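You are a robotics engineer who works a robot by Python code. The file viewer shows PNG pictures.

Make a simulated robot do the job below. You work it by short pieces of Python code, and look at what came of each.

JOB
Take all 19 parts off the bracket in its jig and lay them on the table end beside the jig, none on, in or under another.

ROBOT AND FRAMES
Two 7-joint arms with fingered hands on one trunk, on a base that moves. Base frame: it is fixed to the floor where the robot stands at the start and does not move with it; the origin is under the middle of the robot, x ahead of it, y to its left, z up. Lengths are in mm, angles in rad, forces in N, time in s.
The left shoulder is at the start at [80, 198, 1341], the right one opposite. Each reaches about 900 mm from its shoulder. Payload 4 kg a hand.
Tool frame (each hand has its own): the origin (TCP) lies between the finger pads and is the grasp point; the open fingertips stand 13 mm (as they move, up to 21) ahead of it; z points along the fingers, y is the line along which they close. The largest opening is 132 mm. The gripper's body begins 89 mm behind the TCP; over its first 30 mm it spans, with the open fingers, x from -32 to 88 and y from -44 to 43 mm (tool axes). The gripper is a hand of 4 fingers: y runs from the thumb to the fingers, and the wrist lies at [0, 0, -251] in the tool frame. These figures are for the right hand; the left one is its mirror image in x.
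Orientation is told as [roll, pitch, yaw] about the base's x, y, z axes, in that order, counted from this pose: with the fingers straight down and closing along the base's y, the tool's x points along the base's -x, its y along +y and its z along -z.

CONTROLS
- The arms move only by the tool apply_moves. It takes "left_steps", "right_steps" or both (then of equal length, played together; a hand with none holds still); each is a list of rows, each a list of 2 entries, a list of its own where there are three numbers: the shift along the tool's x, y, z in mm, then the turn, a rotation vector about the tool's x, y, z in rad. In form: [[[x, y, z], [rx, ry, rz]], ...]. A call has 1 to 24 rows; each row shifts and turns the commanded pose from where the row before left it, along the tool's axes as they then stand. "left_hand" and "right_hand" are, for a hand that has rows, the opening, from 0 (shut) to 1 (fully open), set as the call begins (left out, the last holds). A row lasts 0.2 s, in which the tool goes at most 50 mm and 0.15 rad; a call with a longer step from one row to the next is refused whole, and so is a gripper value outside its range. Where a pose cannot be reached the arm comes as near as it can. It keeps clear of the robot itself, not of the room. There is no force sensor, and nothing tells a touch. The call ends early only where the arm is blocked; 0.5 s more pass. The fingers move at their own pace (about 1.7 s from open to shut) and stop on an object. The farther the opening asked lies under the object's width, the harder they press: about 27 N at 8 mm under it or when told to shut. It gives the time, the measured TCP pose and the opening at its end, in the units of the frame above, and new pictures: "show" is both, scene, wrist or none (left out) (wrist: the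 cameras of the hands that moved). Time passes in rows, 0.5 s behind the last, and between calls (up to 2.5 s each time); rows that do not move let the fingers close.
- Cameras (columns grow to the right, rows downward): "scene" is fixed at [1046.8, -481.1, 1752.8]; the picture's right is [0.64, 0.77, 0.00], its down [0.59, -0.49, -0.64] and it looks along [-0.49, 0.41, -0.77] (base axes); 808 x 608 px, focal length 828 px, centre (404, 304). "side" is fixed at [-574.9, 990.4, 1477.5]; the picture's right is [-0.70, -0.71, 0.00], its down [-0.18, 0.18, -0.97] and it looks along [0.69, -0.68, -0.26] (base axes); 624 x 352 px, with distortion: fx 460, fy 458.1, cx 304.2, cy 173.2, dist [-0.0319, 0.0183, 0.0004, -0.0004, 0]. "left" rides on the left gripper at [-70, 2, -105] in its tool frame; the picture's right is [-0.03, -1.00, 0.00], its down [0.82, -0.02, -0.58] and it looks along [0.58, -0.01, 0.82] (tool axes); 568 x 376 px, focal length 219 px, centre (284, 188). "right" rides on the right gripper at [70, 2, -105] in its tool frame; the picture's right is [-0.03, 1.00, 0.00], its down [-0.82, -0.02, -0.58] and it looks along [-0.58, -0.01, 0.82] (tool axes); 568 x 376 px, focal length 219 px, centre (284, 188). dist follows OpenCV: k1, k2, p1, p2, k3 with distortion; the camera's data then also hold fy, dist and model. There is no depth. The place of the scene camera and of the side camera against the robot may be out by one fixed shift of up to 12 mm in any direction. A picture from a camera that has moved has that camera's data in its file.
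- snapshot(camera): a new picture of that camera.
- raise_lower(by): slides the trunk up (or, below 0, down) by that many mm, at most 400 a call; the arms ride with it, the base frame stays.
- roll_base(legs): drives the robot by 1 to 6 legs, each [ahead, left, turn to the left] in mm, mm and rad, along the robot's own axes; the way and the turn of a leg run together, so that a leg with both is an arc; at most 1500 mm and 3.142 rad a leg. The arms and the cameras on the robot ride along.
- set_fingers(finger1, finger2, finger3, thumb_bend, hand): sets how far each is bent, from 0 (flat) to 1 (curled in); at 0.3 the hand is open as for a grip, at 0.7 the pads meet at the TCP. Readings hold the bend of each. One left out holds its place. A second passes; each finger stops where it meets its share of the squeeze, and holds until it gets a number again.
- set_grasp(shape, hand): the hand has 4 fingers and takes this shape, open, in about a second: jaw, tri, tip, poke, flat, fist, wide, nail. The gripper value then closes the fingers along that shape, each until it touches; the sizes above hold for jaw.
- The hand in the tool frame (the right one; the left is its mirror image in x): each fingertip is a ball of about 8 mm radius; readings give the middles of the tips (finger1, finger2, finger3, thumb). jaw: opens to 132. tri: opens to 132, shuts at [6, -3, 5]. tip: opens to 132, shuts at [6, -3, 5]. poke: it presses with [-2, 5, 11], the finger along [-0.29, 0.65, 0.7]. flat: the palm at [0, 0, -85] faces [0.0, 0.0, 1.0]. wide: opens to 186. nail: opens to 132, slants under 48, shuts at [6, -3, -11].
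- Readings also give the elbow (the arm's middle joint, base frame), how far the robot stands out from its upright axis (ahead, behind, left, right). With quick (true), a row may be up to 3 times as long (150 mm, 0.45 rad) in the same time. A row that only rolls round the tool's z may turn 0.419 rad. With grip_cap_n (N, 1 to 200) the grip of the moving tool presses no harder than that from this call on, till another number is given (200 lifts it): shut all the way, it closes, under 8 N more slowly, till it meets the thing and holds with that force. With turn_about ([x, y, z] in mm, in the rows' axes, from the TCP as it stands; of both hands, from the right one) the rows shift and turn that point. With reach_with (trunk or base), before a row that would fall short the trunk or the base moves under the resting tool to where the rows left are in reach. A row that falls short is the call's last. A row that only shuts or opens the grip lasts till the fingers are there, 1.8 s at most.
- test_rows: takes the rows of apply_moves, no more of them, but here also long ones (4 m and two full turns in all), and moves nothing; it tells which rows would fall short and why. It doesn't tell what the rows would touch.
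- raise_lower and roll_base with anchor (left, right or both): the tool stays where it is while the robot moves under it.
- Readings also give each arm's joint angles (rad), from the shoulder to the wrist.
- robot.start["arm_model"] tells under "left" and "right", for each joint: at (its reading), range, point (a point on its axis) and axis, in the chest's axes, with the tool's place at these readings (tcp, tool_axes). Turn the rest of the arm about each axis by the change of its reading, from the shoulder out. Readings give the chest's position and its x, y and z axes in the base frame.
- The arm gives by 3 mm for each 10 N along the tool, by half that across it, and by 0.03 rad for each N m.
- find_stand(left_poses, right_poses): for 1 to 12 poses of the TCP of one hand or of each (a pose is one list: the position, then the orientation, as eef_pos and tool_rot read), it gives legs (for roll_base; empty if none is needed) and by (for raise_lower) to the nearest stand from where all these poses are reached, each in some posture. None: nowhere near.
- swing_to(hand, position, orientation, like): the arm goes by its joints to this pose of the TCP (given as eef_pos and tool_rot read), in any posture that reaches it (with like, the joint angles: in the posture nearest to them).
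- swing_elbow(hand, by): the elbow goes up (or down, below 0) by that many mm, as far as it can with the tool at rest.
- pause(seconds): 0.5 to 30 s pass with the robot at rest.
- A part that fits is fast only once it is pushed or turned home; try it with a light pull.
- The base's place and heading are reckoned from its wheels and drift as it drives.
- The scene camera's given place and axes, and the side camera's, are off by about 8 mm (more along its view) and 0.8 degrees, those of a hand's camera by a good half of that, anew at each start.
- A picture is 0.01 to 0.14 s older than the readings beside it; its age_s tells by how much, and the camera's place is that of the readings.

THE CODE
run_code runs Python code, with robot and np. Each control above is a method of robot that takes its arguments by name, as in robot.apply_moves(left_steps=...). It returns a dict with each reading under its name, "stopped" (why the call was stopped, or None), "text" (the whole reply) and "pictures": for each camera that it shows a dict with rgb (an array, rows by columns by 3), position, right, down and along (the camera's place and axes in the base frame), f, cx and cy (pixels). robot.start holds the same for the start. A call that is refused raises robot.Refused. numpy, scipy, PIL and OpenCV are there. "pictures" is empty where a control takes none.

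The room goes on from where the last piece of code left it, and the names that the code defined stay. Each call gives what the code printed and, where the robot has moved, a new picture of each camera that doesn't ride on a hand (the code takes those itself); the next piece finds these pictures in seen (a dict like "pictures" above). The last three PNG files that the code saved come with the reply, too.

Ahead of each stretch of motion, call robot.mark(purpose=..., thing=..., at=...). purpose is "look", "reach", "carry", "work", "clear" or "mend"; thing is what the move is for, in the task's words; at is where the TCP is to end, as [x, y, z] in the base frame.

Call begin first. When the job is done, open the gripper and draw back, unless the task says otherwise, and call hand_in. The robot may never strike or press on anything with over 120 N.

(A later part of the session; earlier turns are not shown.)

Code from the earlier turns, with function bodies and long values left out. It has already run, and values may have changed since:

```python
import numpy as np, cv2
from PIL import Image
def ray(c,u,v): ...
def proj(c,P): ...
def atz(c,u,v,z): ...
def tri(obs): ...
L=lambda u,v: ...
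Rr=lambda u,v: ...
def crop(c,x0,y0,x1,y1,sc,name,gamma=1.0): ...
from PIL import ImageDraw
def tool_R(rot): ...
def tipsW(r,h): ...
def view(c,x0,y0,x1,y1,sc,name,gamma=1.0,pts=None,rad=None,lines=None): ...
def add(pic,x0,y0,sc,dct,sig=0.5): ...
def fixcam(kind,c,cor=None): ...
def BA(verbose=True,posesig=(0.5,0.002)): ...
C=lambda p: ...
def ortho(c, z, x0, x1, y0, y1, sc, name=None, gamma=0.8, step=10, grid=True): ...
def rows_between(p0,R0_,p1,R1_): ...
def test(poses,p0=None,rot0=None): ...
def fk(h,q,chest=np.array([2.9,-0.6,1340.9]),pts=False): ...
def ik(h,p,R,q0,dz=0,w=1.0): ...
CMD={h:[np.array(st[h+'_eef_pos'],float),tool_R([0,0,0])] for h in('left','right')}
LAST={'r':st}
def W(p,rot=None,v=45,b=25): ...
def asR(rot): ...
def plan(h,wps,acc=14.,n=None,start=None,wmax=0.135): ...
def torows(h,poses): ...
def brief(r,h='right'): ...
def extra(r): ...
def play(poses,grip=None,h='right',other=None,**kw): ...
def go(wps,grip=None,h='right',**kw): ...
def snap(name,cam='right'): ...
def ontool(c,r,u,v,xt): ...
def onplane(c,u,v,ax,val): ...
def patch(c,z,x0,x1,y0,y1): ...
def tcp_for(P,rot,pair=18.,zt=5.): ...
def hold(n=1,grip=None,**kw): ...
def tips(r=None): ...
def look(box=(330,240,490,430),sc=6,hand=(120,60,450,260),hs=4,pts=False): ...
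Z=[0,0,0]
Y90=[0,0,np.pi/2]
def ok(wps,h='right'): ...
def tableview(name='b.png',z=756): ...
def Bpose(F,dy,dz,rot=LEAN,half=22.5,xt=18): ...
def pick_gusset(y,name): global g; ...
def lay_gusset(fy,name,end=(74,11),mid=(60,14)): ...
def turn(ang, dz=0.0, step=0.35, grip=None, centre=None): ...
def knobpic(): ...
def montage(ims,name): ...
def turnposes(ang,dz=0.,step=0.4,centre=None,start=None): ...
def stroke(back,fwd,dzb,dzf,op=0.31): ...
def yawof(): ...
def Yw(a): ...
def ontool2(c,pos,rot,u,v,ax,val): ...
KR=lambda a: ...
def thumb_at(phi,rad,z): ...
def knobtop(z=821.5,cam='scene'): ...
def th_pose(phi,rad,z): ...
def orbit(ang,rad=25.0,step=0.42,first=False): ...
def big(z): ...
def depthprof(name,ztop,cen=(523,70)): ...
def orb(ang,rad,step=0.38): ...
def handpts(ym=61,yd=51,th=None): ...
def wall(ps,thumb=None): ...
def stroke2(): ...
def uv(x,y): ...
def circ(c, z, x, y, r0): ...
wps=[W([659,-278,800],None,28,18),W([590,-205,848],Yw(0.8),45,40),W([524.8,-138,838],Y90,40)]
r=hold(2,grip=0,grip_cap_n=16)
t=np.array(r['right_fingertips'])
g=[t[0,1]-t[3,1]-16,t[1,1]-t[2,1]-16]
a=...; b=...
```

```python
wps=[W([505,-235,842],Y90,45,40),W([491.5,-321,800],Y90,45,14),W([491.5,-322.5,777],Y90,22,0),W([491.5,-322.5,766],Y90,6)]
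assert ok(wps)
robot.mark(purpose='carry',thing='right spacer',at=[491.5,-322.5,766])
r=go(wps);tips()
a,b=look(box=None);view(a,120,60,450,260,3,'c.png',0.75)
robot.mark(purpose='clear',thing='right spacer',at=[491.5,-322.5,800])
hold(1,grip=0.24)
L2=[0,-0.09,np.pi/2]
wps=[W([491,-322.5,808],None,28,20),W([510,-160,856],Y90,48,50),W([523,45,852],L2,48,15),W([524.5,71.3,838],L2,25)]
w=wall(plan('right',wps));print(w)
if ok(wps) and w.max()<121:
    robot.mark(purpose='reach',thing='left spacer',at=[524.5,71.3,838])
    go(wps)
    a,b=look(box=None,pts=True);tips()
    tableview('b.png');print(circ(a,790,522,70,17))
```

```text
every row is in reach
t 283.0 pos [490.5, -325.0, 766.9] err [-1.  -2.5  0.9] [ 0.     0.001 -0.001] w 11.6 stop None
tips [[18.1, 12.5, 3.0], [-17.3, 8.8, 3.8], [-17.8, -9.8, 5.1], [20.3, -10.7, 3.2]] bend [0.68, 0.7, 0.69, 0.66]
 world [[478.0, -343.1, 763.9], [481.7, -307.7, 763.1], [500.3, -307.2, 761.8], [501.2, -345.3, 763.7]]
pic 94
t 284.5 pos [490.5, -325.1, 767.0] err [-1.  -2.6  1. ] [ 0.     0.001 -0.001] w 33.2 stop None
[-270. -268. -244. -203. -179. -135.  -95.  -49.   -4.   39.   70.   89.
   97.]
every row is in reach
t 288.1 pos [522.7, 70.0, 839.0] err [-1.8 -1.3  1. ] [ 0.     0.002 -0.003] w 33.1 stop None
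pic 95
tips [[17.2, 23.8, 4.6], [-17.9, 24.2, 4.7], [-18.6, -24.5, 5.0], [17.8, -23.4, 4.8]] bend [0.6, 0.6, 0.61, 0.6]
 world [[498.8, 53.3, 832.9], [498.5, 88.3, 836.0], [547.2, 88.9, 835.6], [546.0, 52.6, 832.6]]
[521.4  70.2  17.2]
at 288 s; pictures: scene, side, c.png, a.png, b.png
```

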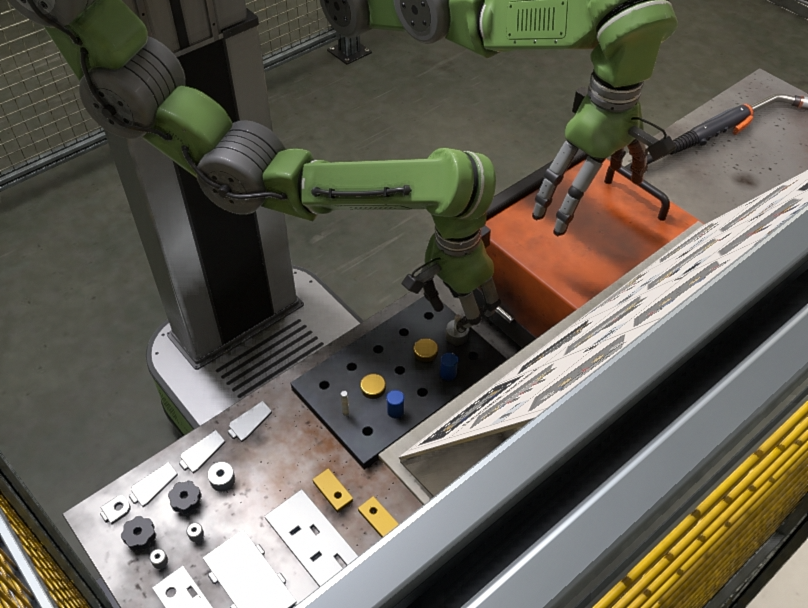

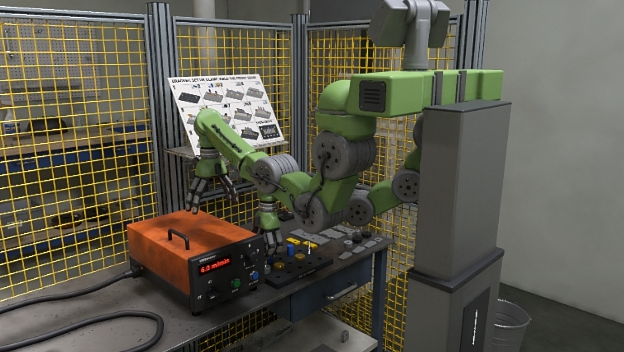

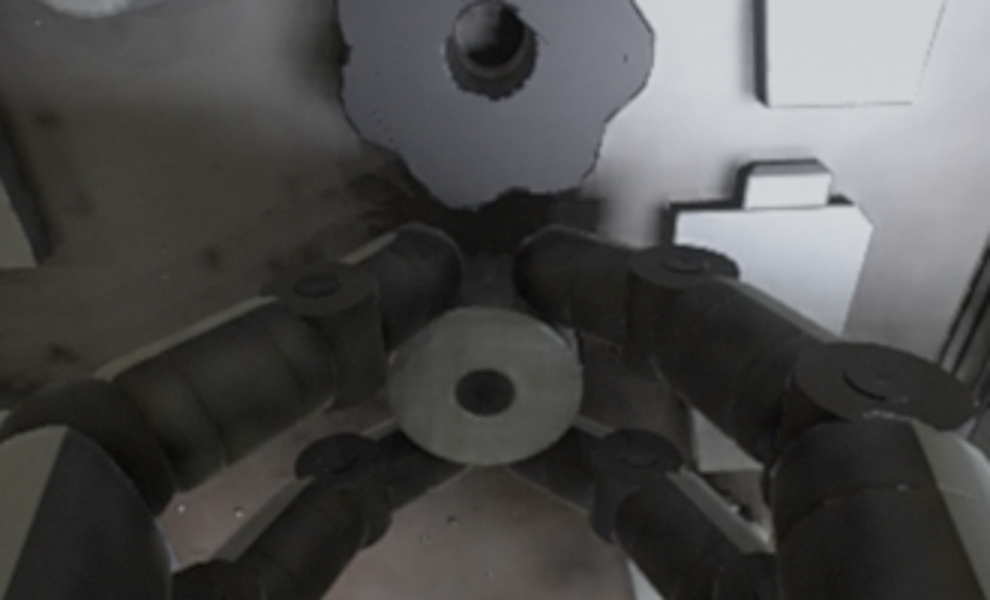

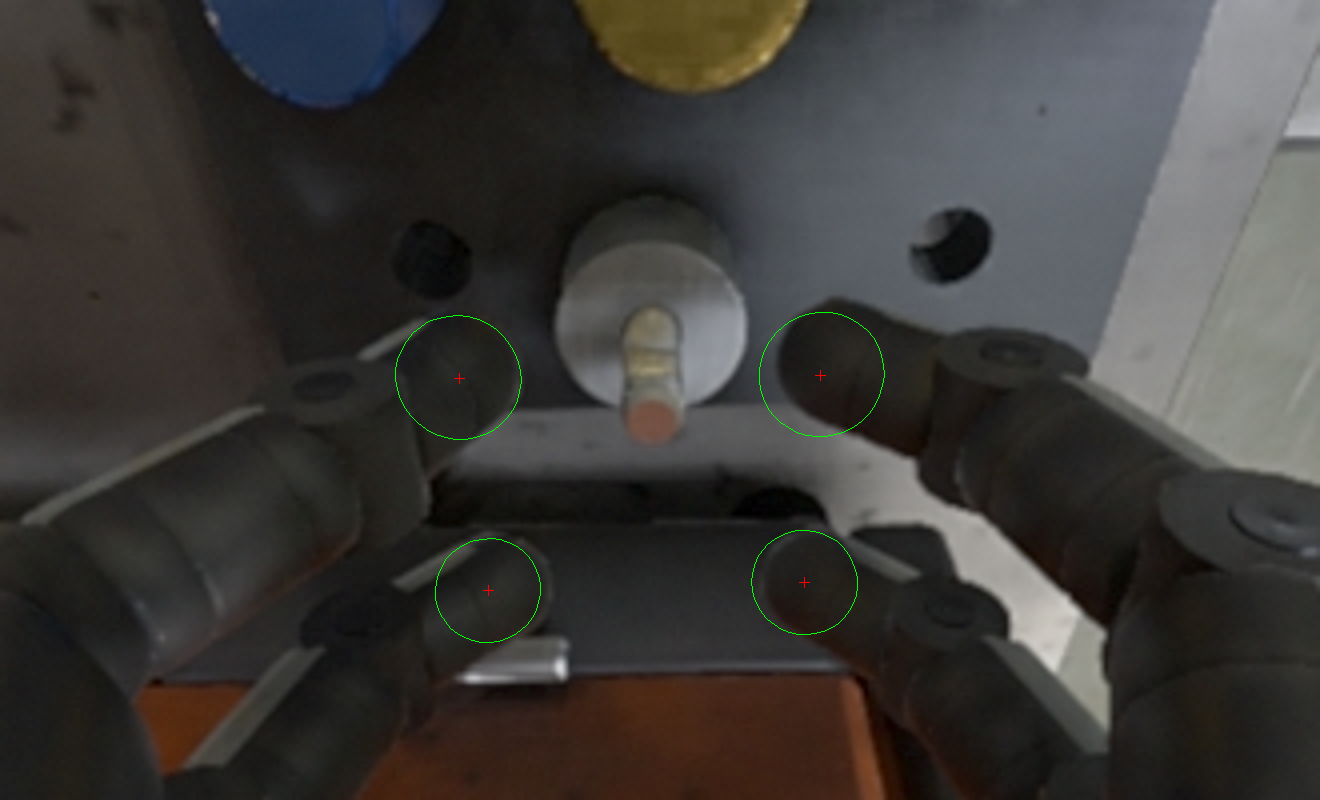

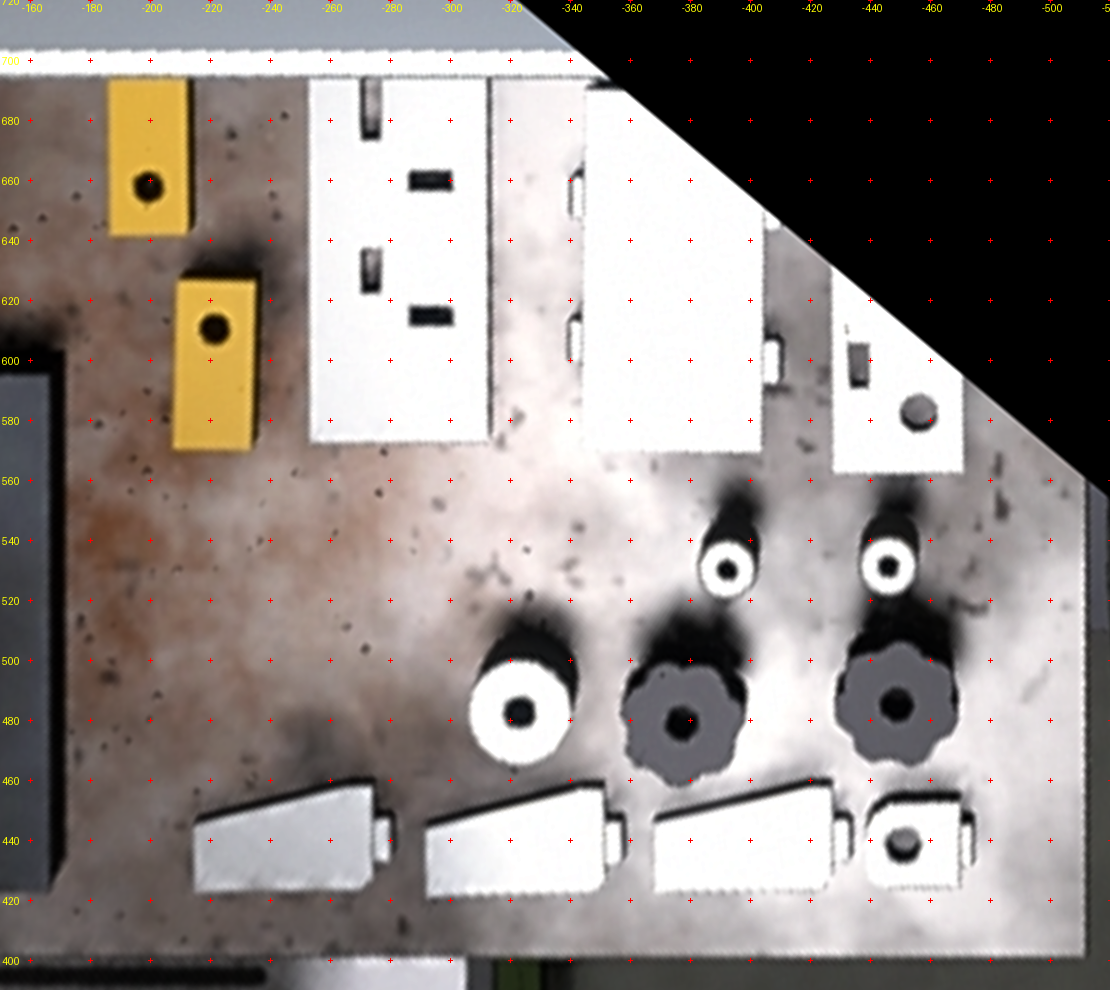

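```python
wps=[W([524.6,71,798],L2,18,0),W([524.6,71,786.5],L2,8)]
w=wall(plan('right',wps));print(w);assert w.max()<119
robot.mark(purpose='reach',thing='left spacer',at=[524.6,71,786.5])
go(wps)
r=hold(2,grip=0);tips()
t=np.array(r['right_fingertips']);g=[t[0,1]-t[3,1]-16,t[1,1]-t[2,1]-16];print('gaps',g)
a,b=look(box=(400,280,520,390),sc=8)
if 0<min(g) and max(g)<16:
    p=CMD['right'][0].copy()
    robot.mark(purpose='carry',thing='left spacer',at=[491.5,-266,766.5])
    go([W(p+[0,-0.3,10],None,5,0),W(p+[0,-0.5,59],None,14)]);tips()
    view(a,120,60,450,260,3,'c.png',0.75)
    a,b=look(box=(400,280,520,390),sc=8)
```

```text
[114. 114. 114. 114. 114.]
t 289.5 pos [523.8, 68.3, 787.1] err [-0.8 -2.7  0.6] [ 0.     0.004 -0.002] w 33.1 stop None
t 291.2 pos [523.8, 70.2, 787.0] err [-0.8 -0.8  0.5] [-0.002  0.003 -0.002] w 12.5 stop None
tips [[17.9, 14.1, 4.8], [-18.3, 6.8, 3.2], [-17.9, -7.5, 2.8], [19.8, -12.9, 4.6]] bend [0.67, 0.71, 0.71, 0.66]
 world [[509.7, 52.8, 780.7], [517.0, 88.7, 785.4], [531.3, 88.3, 785.8], [536.7, 50.9, 780.6]]
gaps [np.float64(11.0), np.float64(-1.6999999999999993)]
pic 96
at 291 s; pictures: scene, side, a.png, b.png
```

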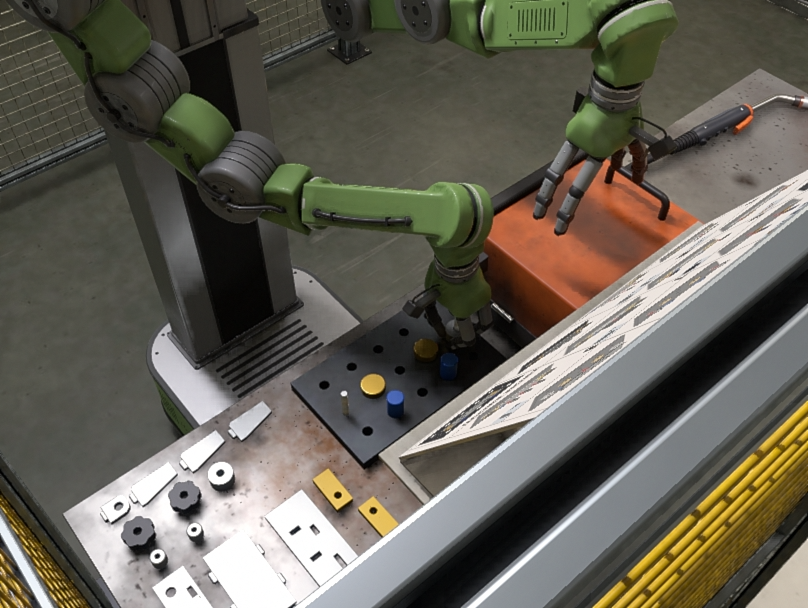

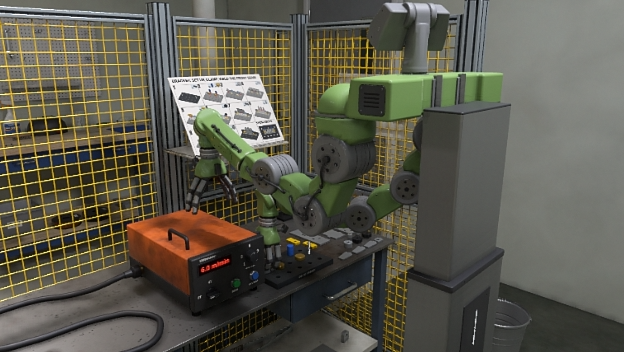

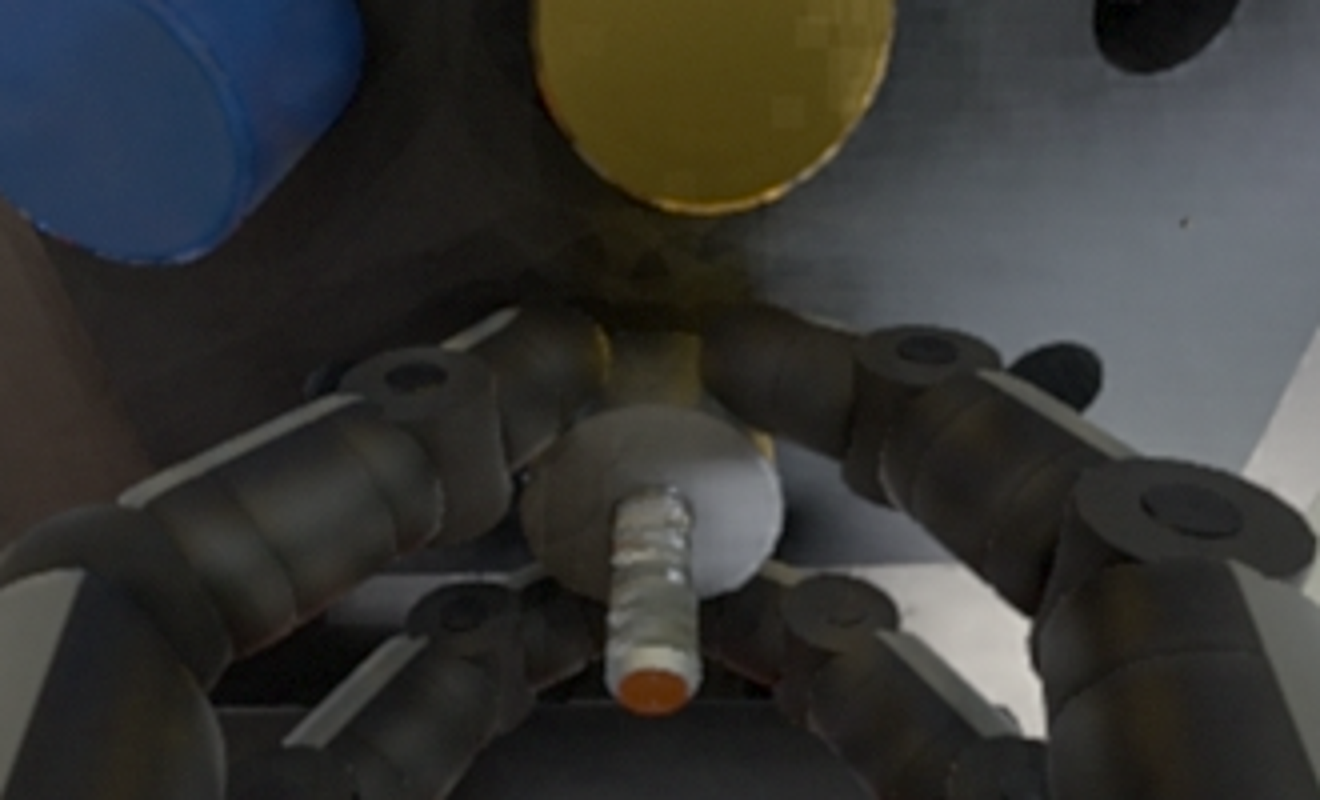

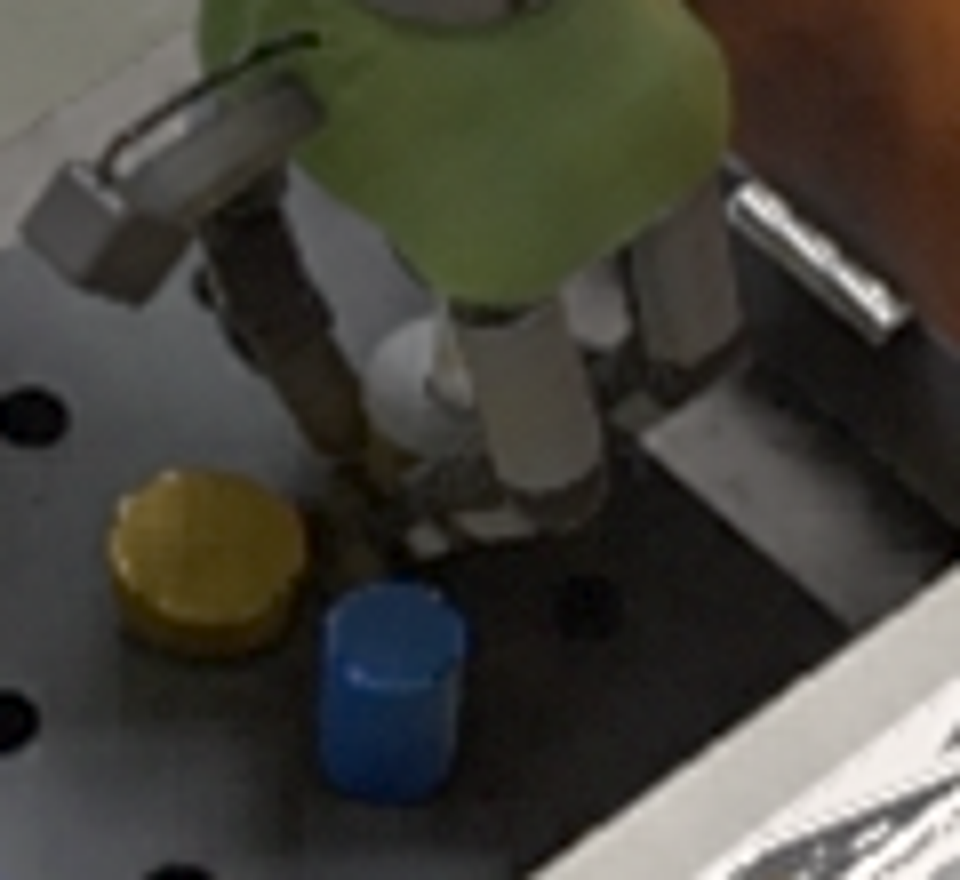

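```python
p=CMD['right'][0].copy()
robot.mark(purpose='carry',thing='left spacer',at=[491.5,-266,766.5])
go([W(p+[0,0.6,10],None,5,0),W(p+[0,0.4,59],None,12)]);tips()
a,b=look(box=(400,280,520,390),sc=8)
```

```text
t 293.1 pos [523.4, 69.3, 846.8] err [-1.2 -2.1  1.3] [-0.002  0.002 -0.004] w 12.1 stop None
tips [[17.9, 14.1, 4.8], [-18.3, 6.8, 3.2], [-17.9, -7.5, 2.8], [19.8, -12.9, 4.6]] bend [0.67, 0.71, 0.71, 0.66]
 world [[509.2, 51.9, 840.5], [516.7, 87.8, 845.2], [531.0, 87.3, 845.6], [536.2, 49.9, 840.5]]
pic 97
at 293 s; pictures: scene, side, a.png, b.png
```

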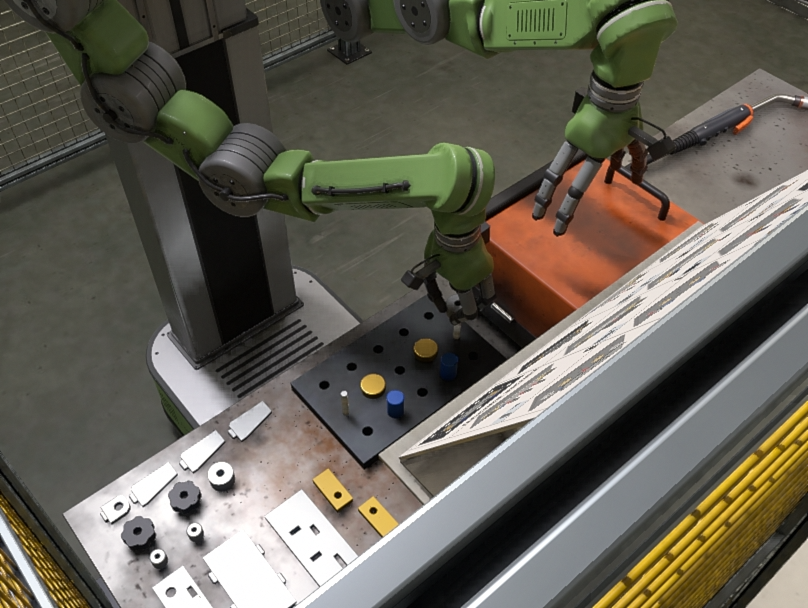

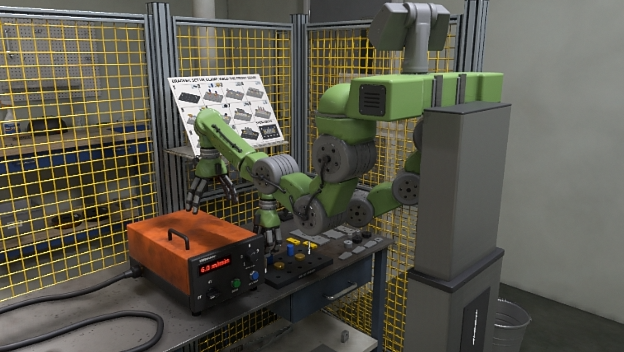

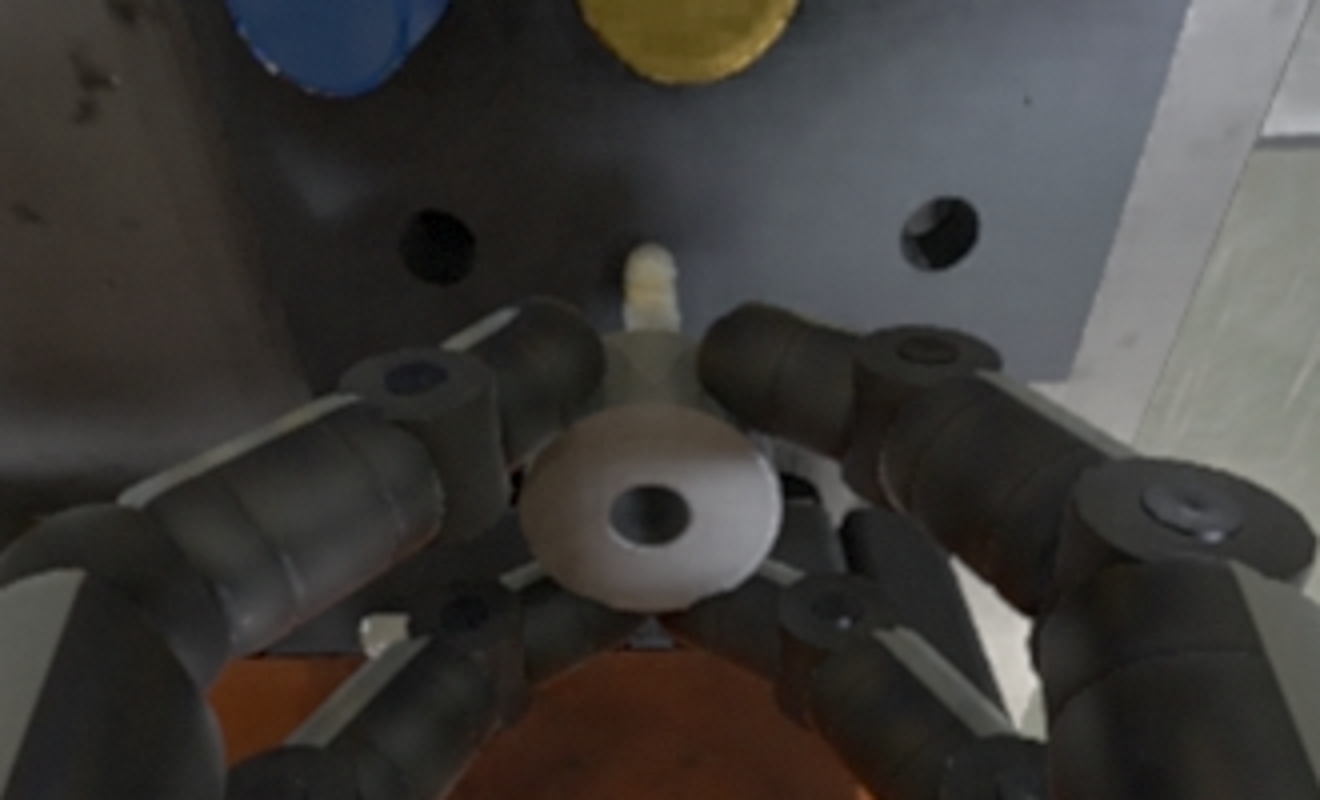

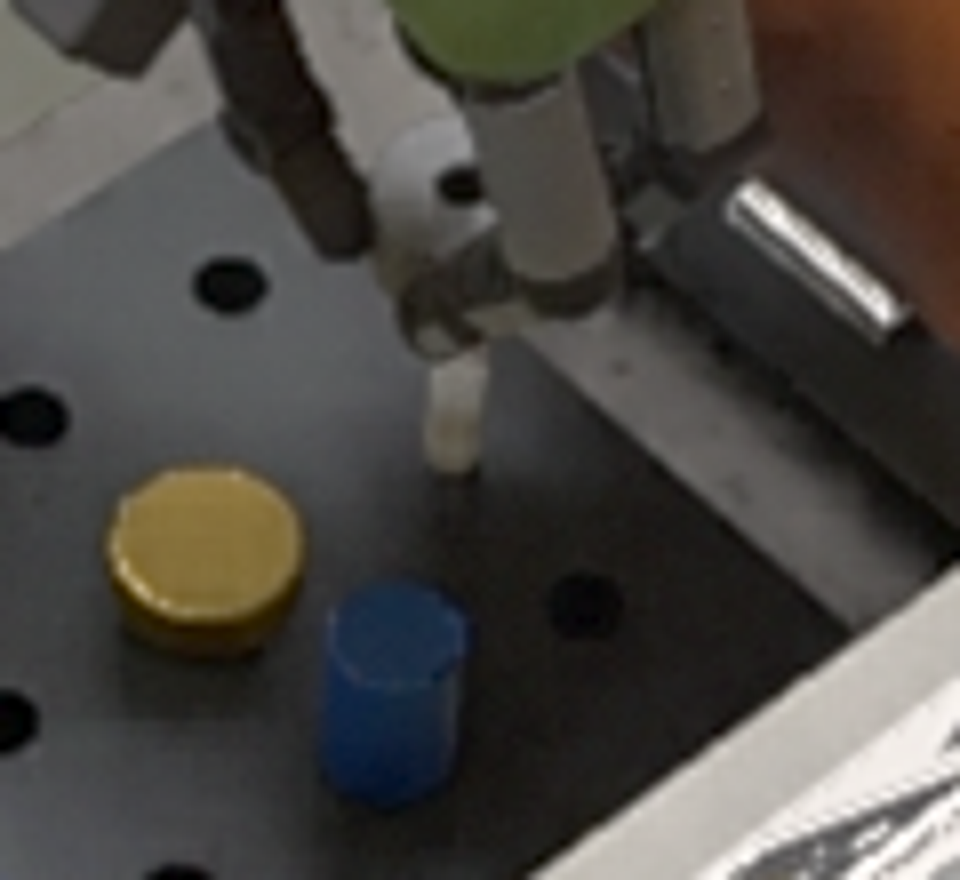

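```python
wps=[W([502,-160,850],L2,48,50),W([491.5,-264,806],L2,45,16),W([491.5,-266.5,777],L2,22,0),W([491.5,-266.5,766.2],L2,6)]
assert ok(wps)
robot.mark(purpose='carry',thing='left spacer',at=[491.5,-266.5,766.2])
r=go(wps);tips()
robot.mark(purpose='clear',thing='left spacer',at=[491.5,-266.5,800])
hold(1,grip=0.25)
wps=[W([491,-266.5,810],None,28,20),W([530,-170,854],Y90,48,40),W([567.5,-65.8,838],Y90,40)]
if ok(wps):
    robot.mark(purpose='reach',thing='right stop',at=[567.5,-65.8,838])
    go(wps,grip=0.265)
    a,b=look(box=None,pts=True);tips()
    tableview('b.png');print(circ(a,806.5,565,-86,12));ortho(a,806.5,530,600,-120,-40,10,'c.png',0.7)
```

```text
every row is in reach
t 296.9 pos [489.5, -268.3, 767.7] err [-2.  -1.8  1.5] [ 0.     0.003 -0.005] w 12.2 stop None
tips [[17.9, 14.1, 4.8], [-18.5, 8.1, 4.0], [-17.8, -7.0, 3.8], [19.4, -12.4, 4.1]] bend [0.67, 0.71, 0.71, 0.66]
 world [[475.3, -285.6, 761.4], [481.5, -249.5, 765.4], [496.6, -250.3, 765.5], [501.8, -287.3, 761.8]]
t 298.4 pos [489.7, -268.4, 767.8] err [-1.8 -1.9  1.6] [ 0.     0.003 -0.005] w 33.5 stop None
every row is in reach
t 301.2 pos [566.5, -68.0, 839.0] err [-1.  -2.2  1. ] [-0.002  0.001 -0.004] w 34.8 stop None
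pic 98
tips [[18.0, 26.0, 6.1], [-19.2, 25.9, 4.7], [-17.8, -26.4, 5.4], [17.6, -25.6, 4.5]] bend [0.59, 0.59, 0.59, 0.59]
 world [[540.4, -85.9, 833.0], [540.7, -48.7, 834.3], [593.0, -50.3, 833.5], [592.0, -85.7, 834.5]]
[563.  -86.7  11.9]
at 301 s; pictures: scene, side, a.png, b.png, c.png
```

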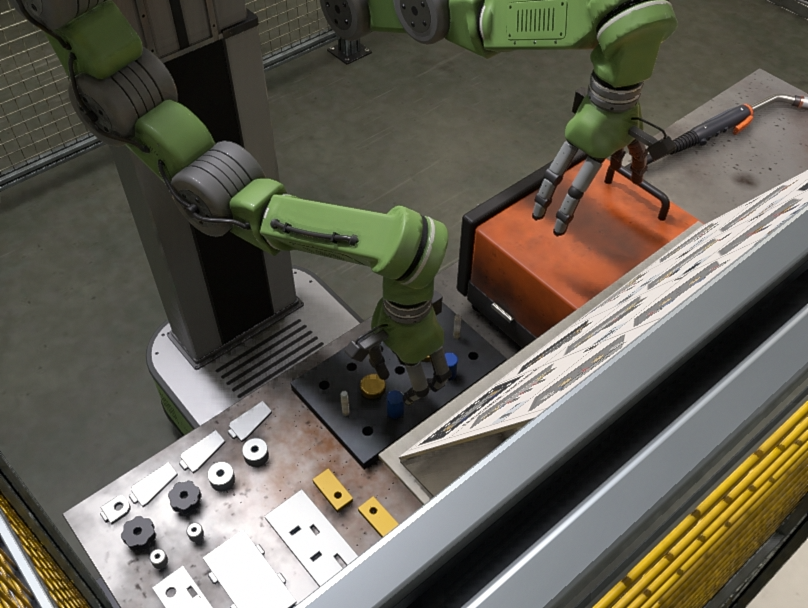

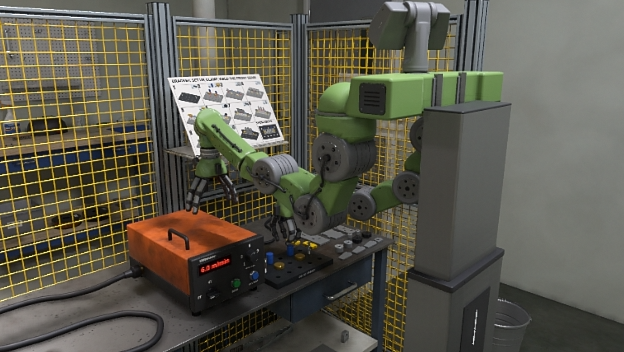

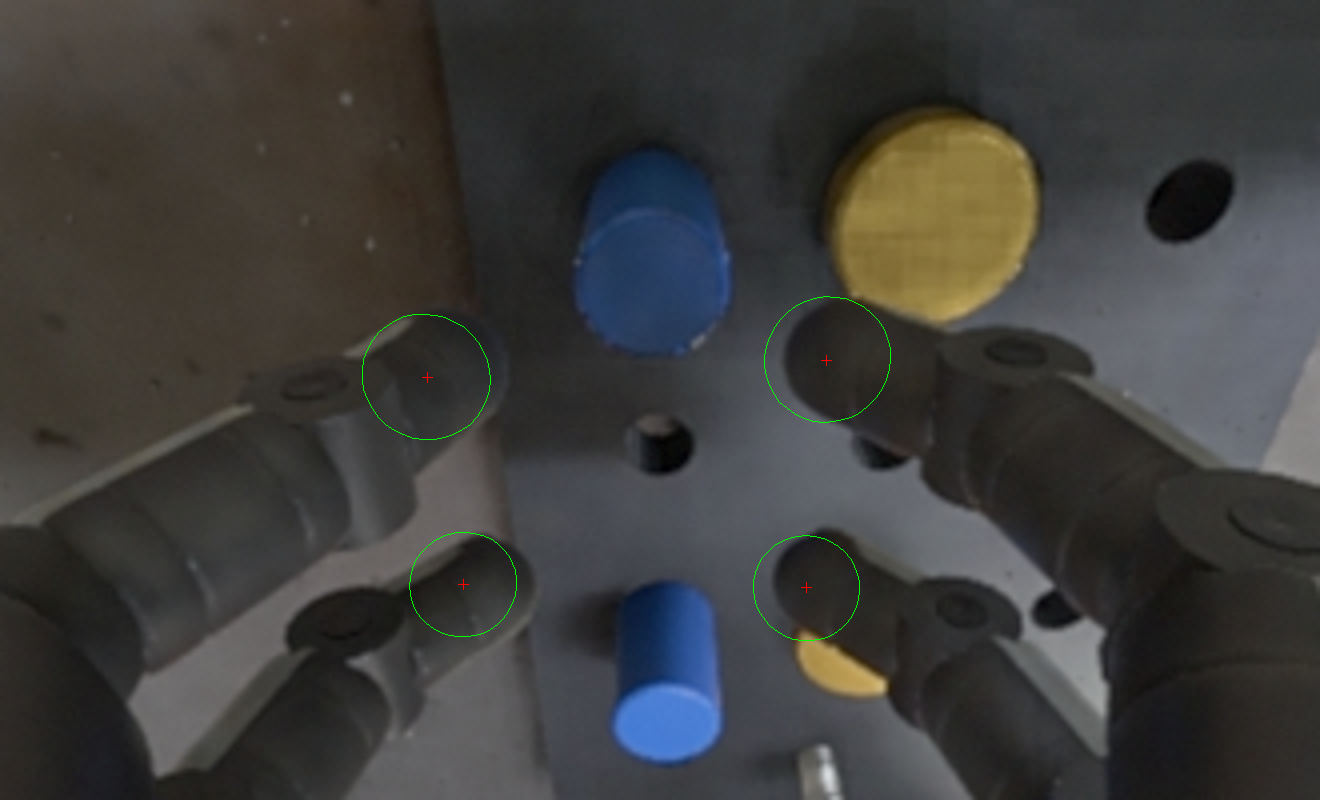

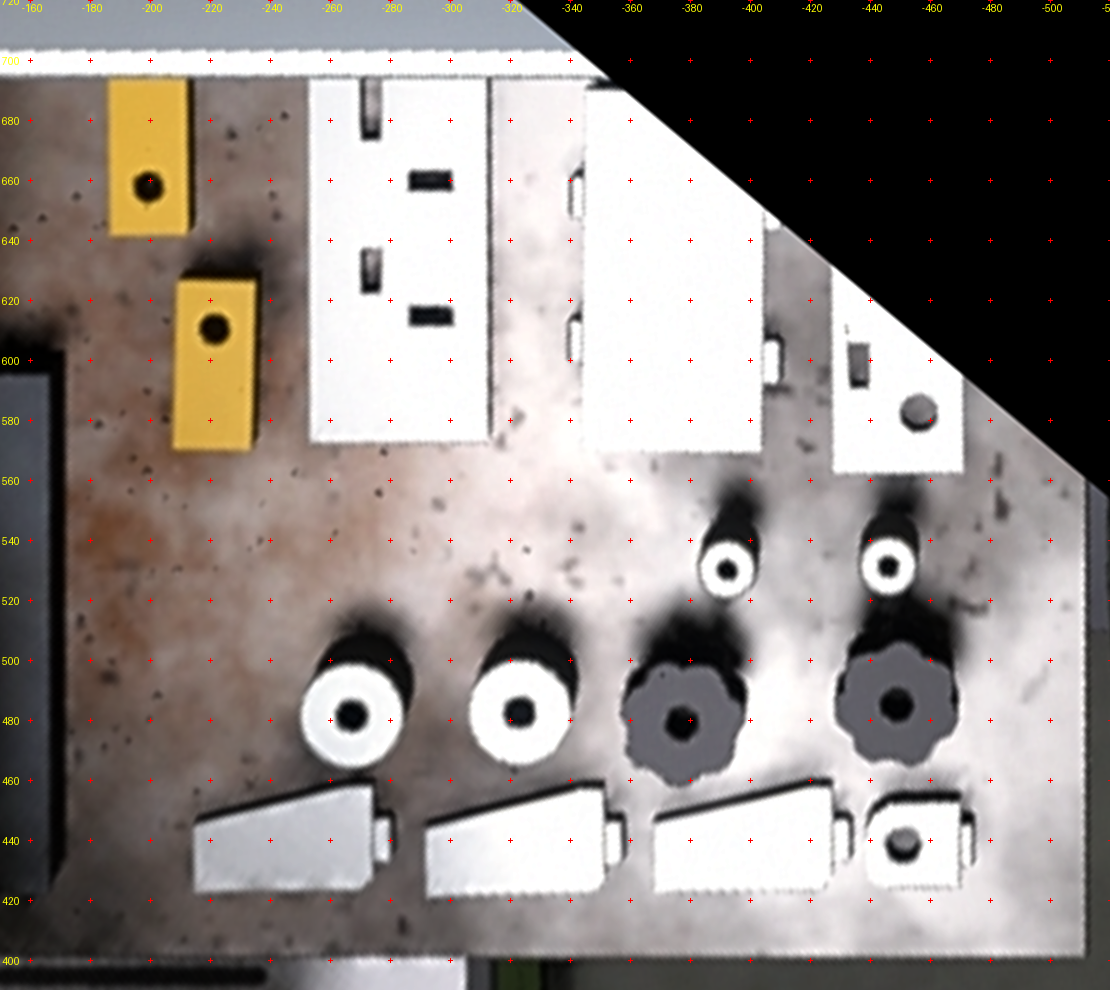

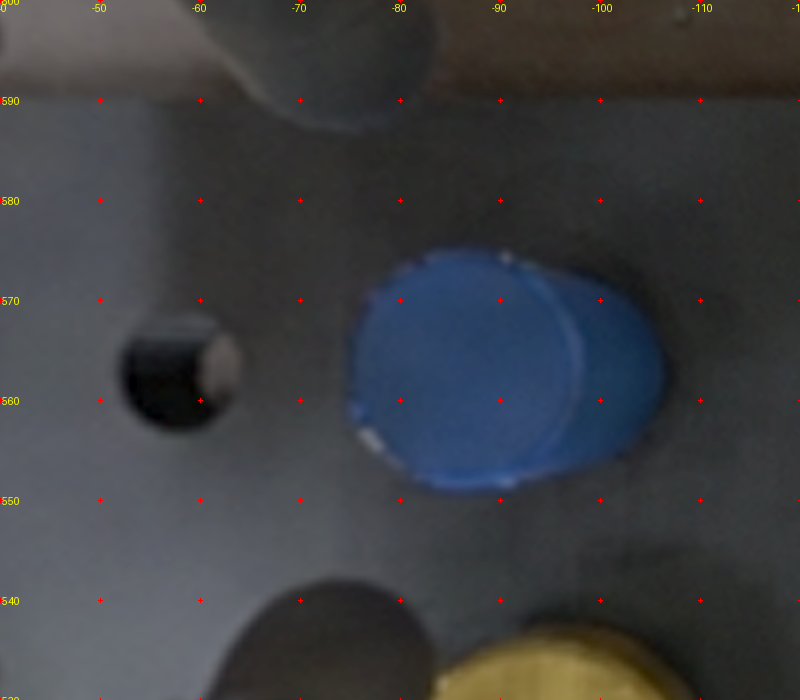

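```python
robot.mark(purpose='reach',thing='right stop',at=[567,-66.2,800.5])
go([W([567,-66.2,810],Y90,16,0),W([567,-66.2,800.5],Y90,8)])
r=hold(2,grip=0,grip_cap_n=200);tips();zg=r['right_eef_pos'][2]
t=np.array(r['right_fingertips']);g=[t[0,1]-t[3,1]-16,t[1,1]-t[2,1]-16];print('gaps',g)
a,b=look(box=(340,330,460,440),sc=8)
if 14<g[0]<25:
    p=CMD['right'][0].copy()
    robot.mark(purpose='carry',thing='right stop',at=[541,-327,797])
    go([W(p+[0,0,12],None,4,0),W(p+[0,0,46],None,11)]);tips()
    view(a,120,60,450,260,3,'c.png',0.75)
    a,b=look(box=(340,330,460,440),sc=8)
```

```text
t 302.3 pos [566.7, -68.8, 801.7] err [-0.3 -2.6  1.2] [-0.002  0.003 -0.004] w 34.8 stop None
t 303.8 pos [566.3, -68.8, 801.9] err [-0.7 -2.6  1.4] [-0.002  0.001 -0.004] w 13.8 stop None
tips [[17.9, 18.8, 6.1], [-18.6, 8.2, 5.2], [-18.0, -7.7, 5.5], [18.1, -18.9, 4.6]] bend [0.63, 0.7, 0.7, 0.63]
 world [[547.4, -86.6, 795.9], [558.2, -50.2, 796.7], [574.1, -50.8, 796.4], [585.1, -87.0, 797.3]]
gaps [np.float64(21.700000000000003), np.float64(-0.10000000000000142)]
pic 99
t 305.7 pos [565.6, -68.6, 847.0] err [-1.4 -2.4  0.5] [ 0.     0.001 -0.004] w 13.8 stop None
tips [[18.1, 16.5, 4.8], [-17.8, 3.9, 3.8], [-17.9, -4.5, 2.7], [17.3, -16.2, 4.3]] bend [0.65, 0.72, 0.72, 0.64]
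 world [[549.0, -86.6, 842.2], [561.8, -50.8, 843.2], [570.2, -50.7, 844.3], [581.7, -86.0, 842.7]]
pic 100
at 306 s; pictures: scene, side, c.png, a.png, b.png
```

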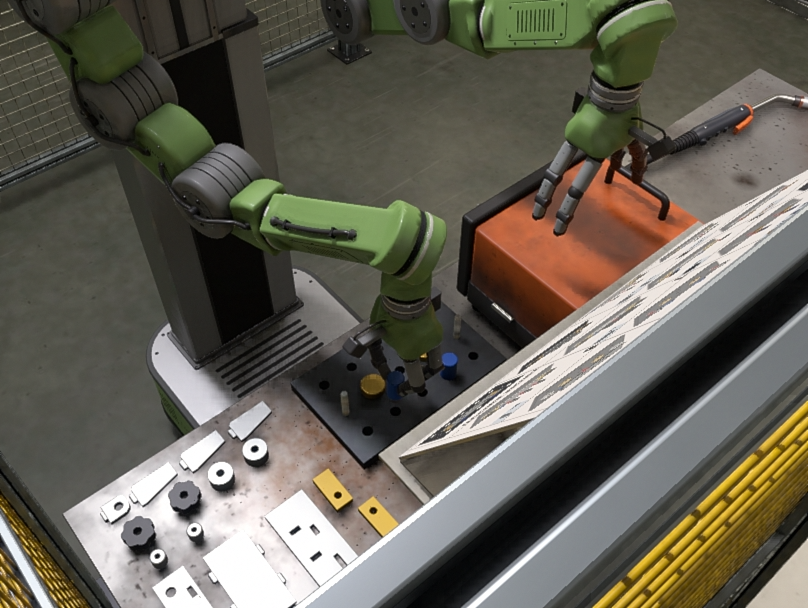

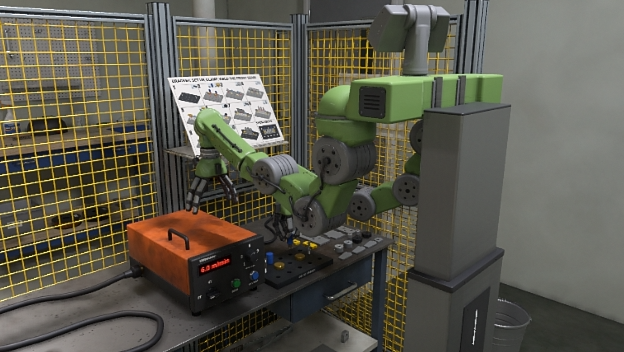

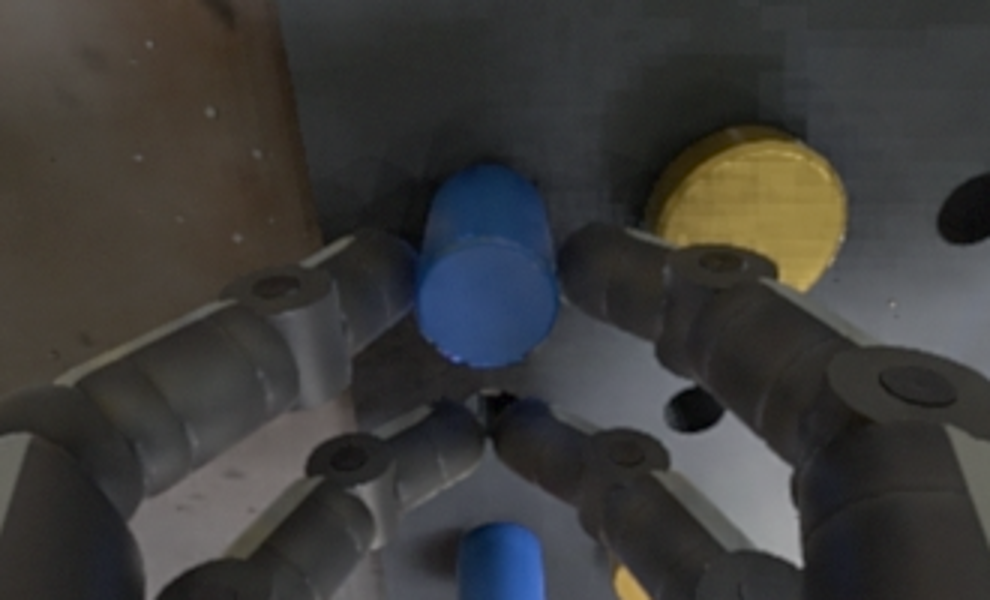

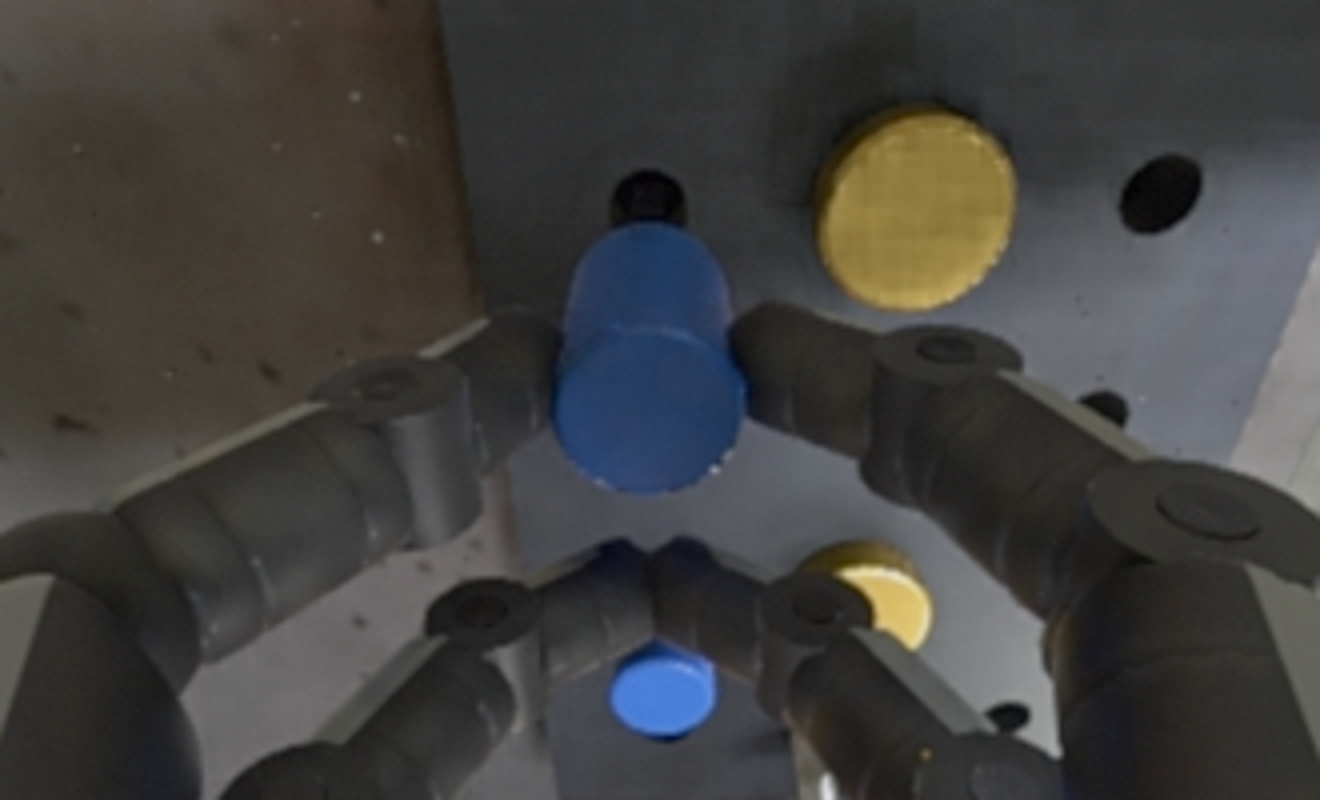

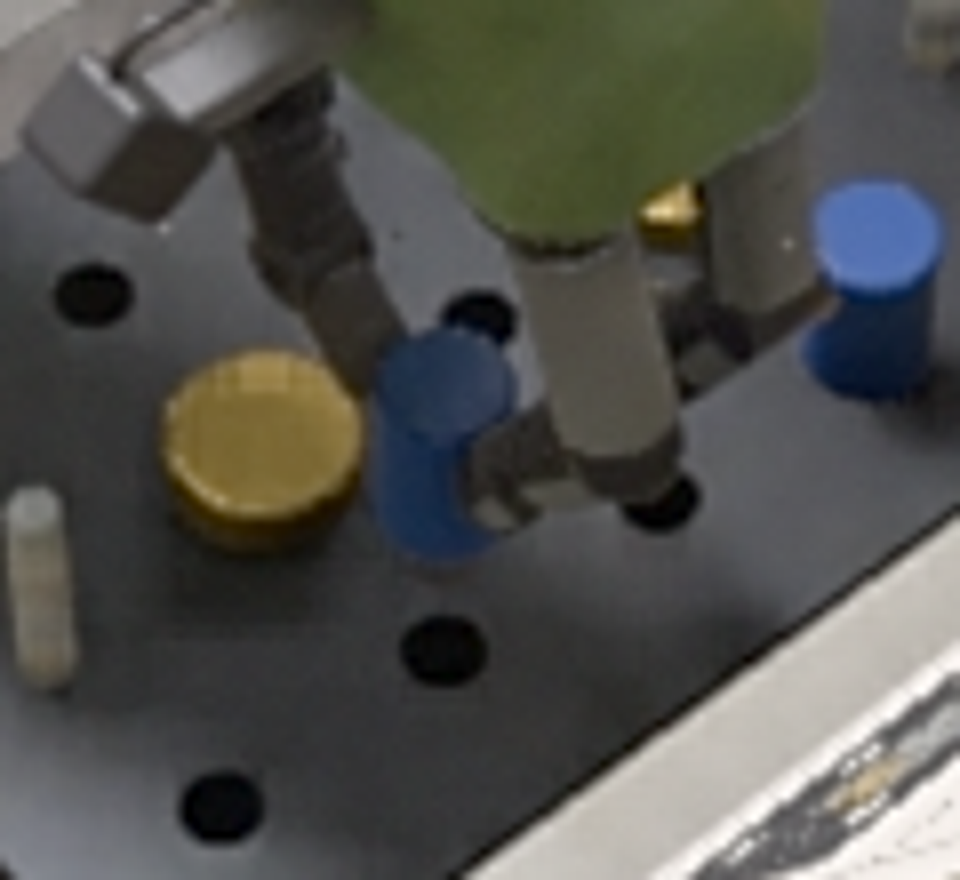

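```python
b=LAST['cs']
ims=[snap('t%d'%i,'scene')['rgb'].astype(float) for i in range(4)];avg=np.mean(ims,0)
x0,y0,x1,y1,sc=378,365,412,418,20
cr=cv2.resize(avg[y0:y1,x0:x1],None,fx=sc,fy=sc,interpolation=cv2.INTER_CUBIC);cr=np.clip((cr-25)/(95-25),0,1)*255
im=Image.fromarray(cr.astype(np.uint8));dr=ImageDraw.Draw(im)
th=np.linspace(0,2*np.pi,60)
for z,rr,col in [(851.6,12,'white'),(815.1,12,'white'),(815.1-12,7,'red'),(815.1-18,7,'yellow')]:
    q=(proj(b,np.c_[565.6+rr*np.cos(th),-86.3+rr*np.sin(th),np.full(60,z)])-[x0,y0])*sc
    for u,v in q[::3]: dr.ellipse([u-1.5,v-1.5,u+1.5,v+1.5],fill=col)
im.save('a.png')
sds=[snap('u%d'%i,'side') for i in range(4)];sd=sds[0];avg=np.mean([s['rgb'].astype(float) for s in sds],0)
q=proj(sd,np.array([[565.6,-86.3,z] for z in (851.6,815.1,803,797,770)]));print(q)
x0,y0=int(q[1,0]-20),int(q[1,1]-22);sc=22
cr=cv2.resize(avg[y0:y0+44,x0:x0+40],None,fx=sc,fy=sc,interpolation=cv2.INTER_CUBIC);cr=np.clip((cr-10)/(150-10),0,1)**0.8*255
im=Image.fromarray(cr.astype(np.uint8));dr=ImageDraw.Draw(im)
for u,v in (q-[x0,y0])*sc: dr.ellipse([u-3,v-3,u+3,v+3],fill='red')
im.save('b.png')
```

```text
[[290.30014049 233.95854117]
 [290.39855858 243.25549072]
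 [290.43098239 246.31421817]
 [290.44702288 247.82666788]
 [290.5188977  254.59778287]]
at 306 s; pictures: a.png, b.png
```

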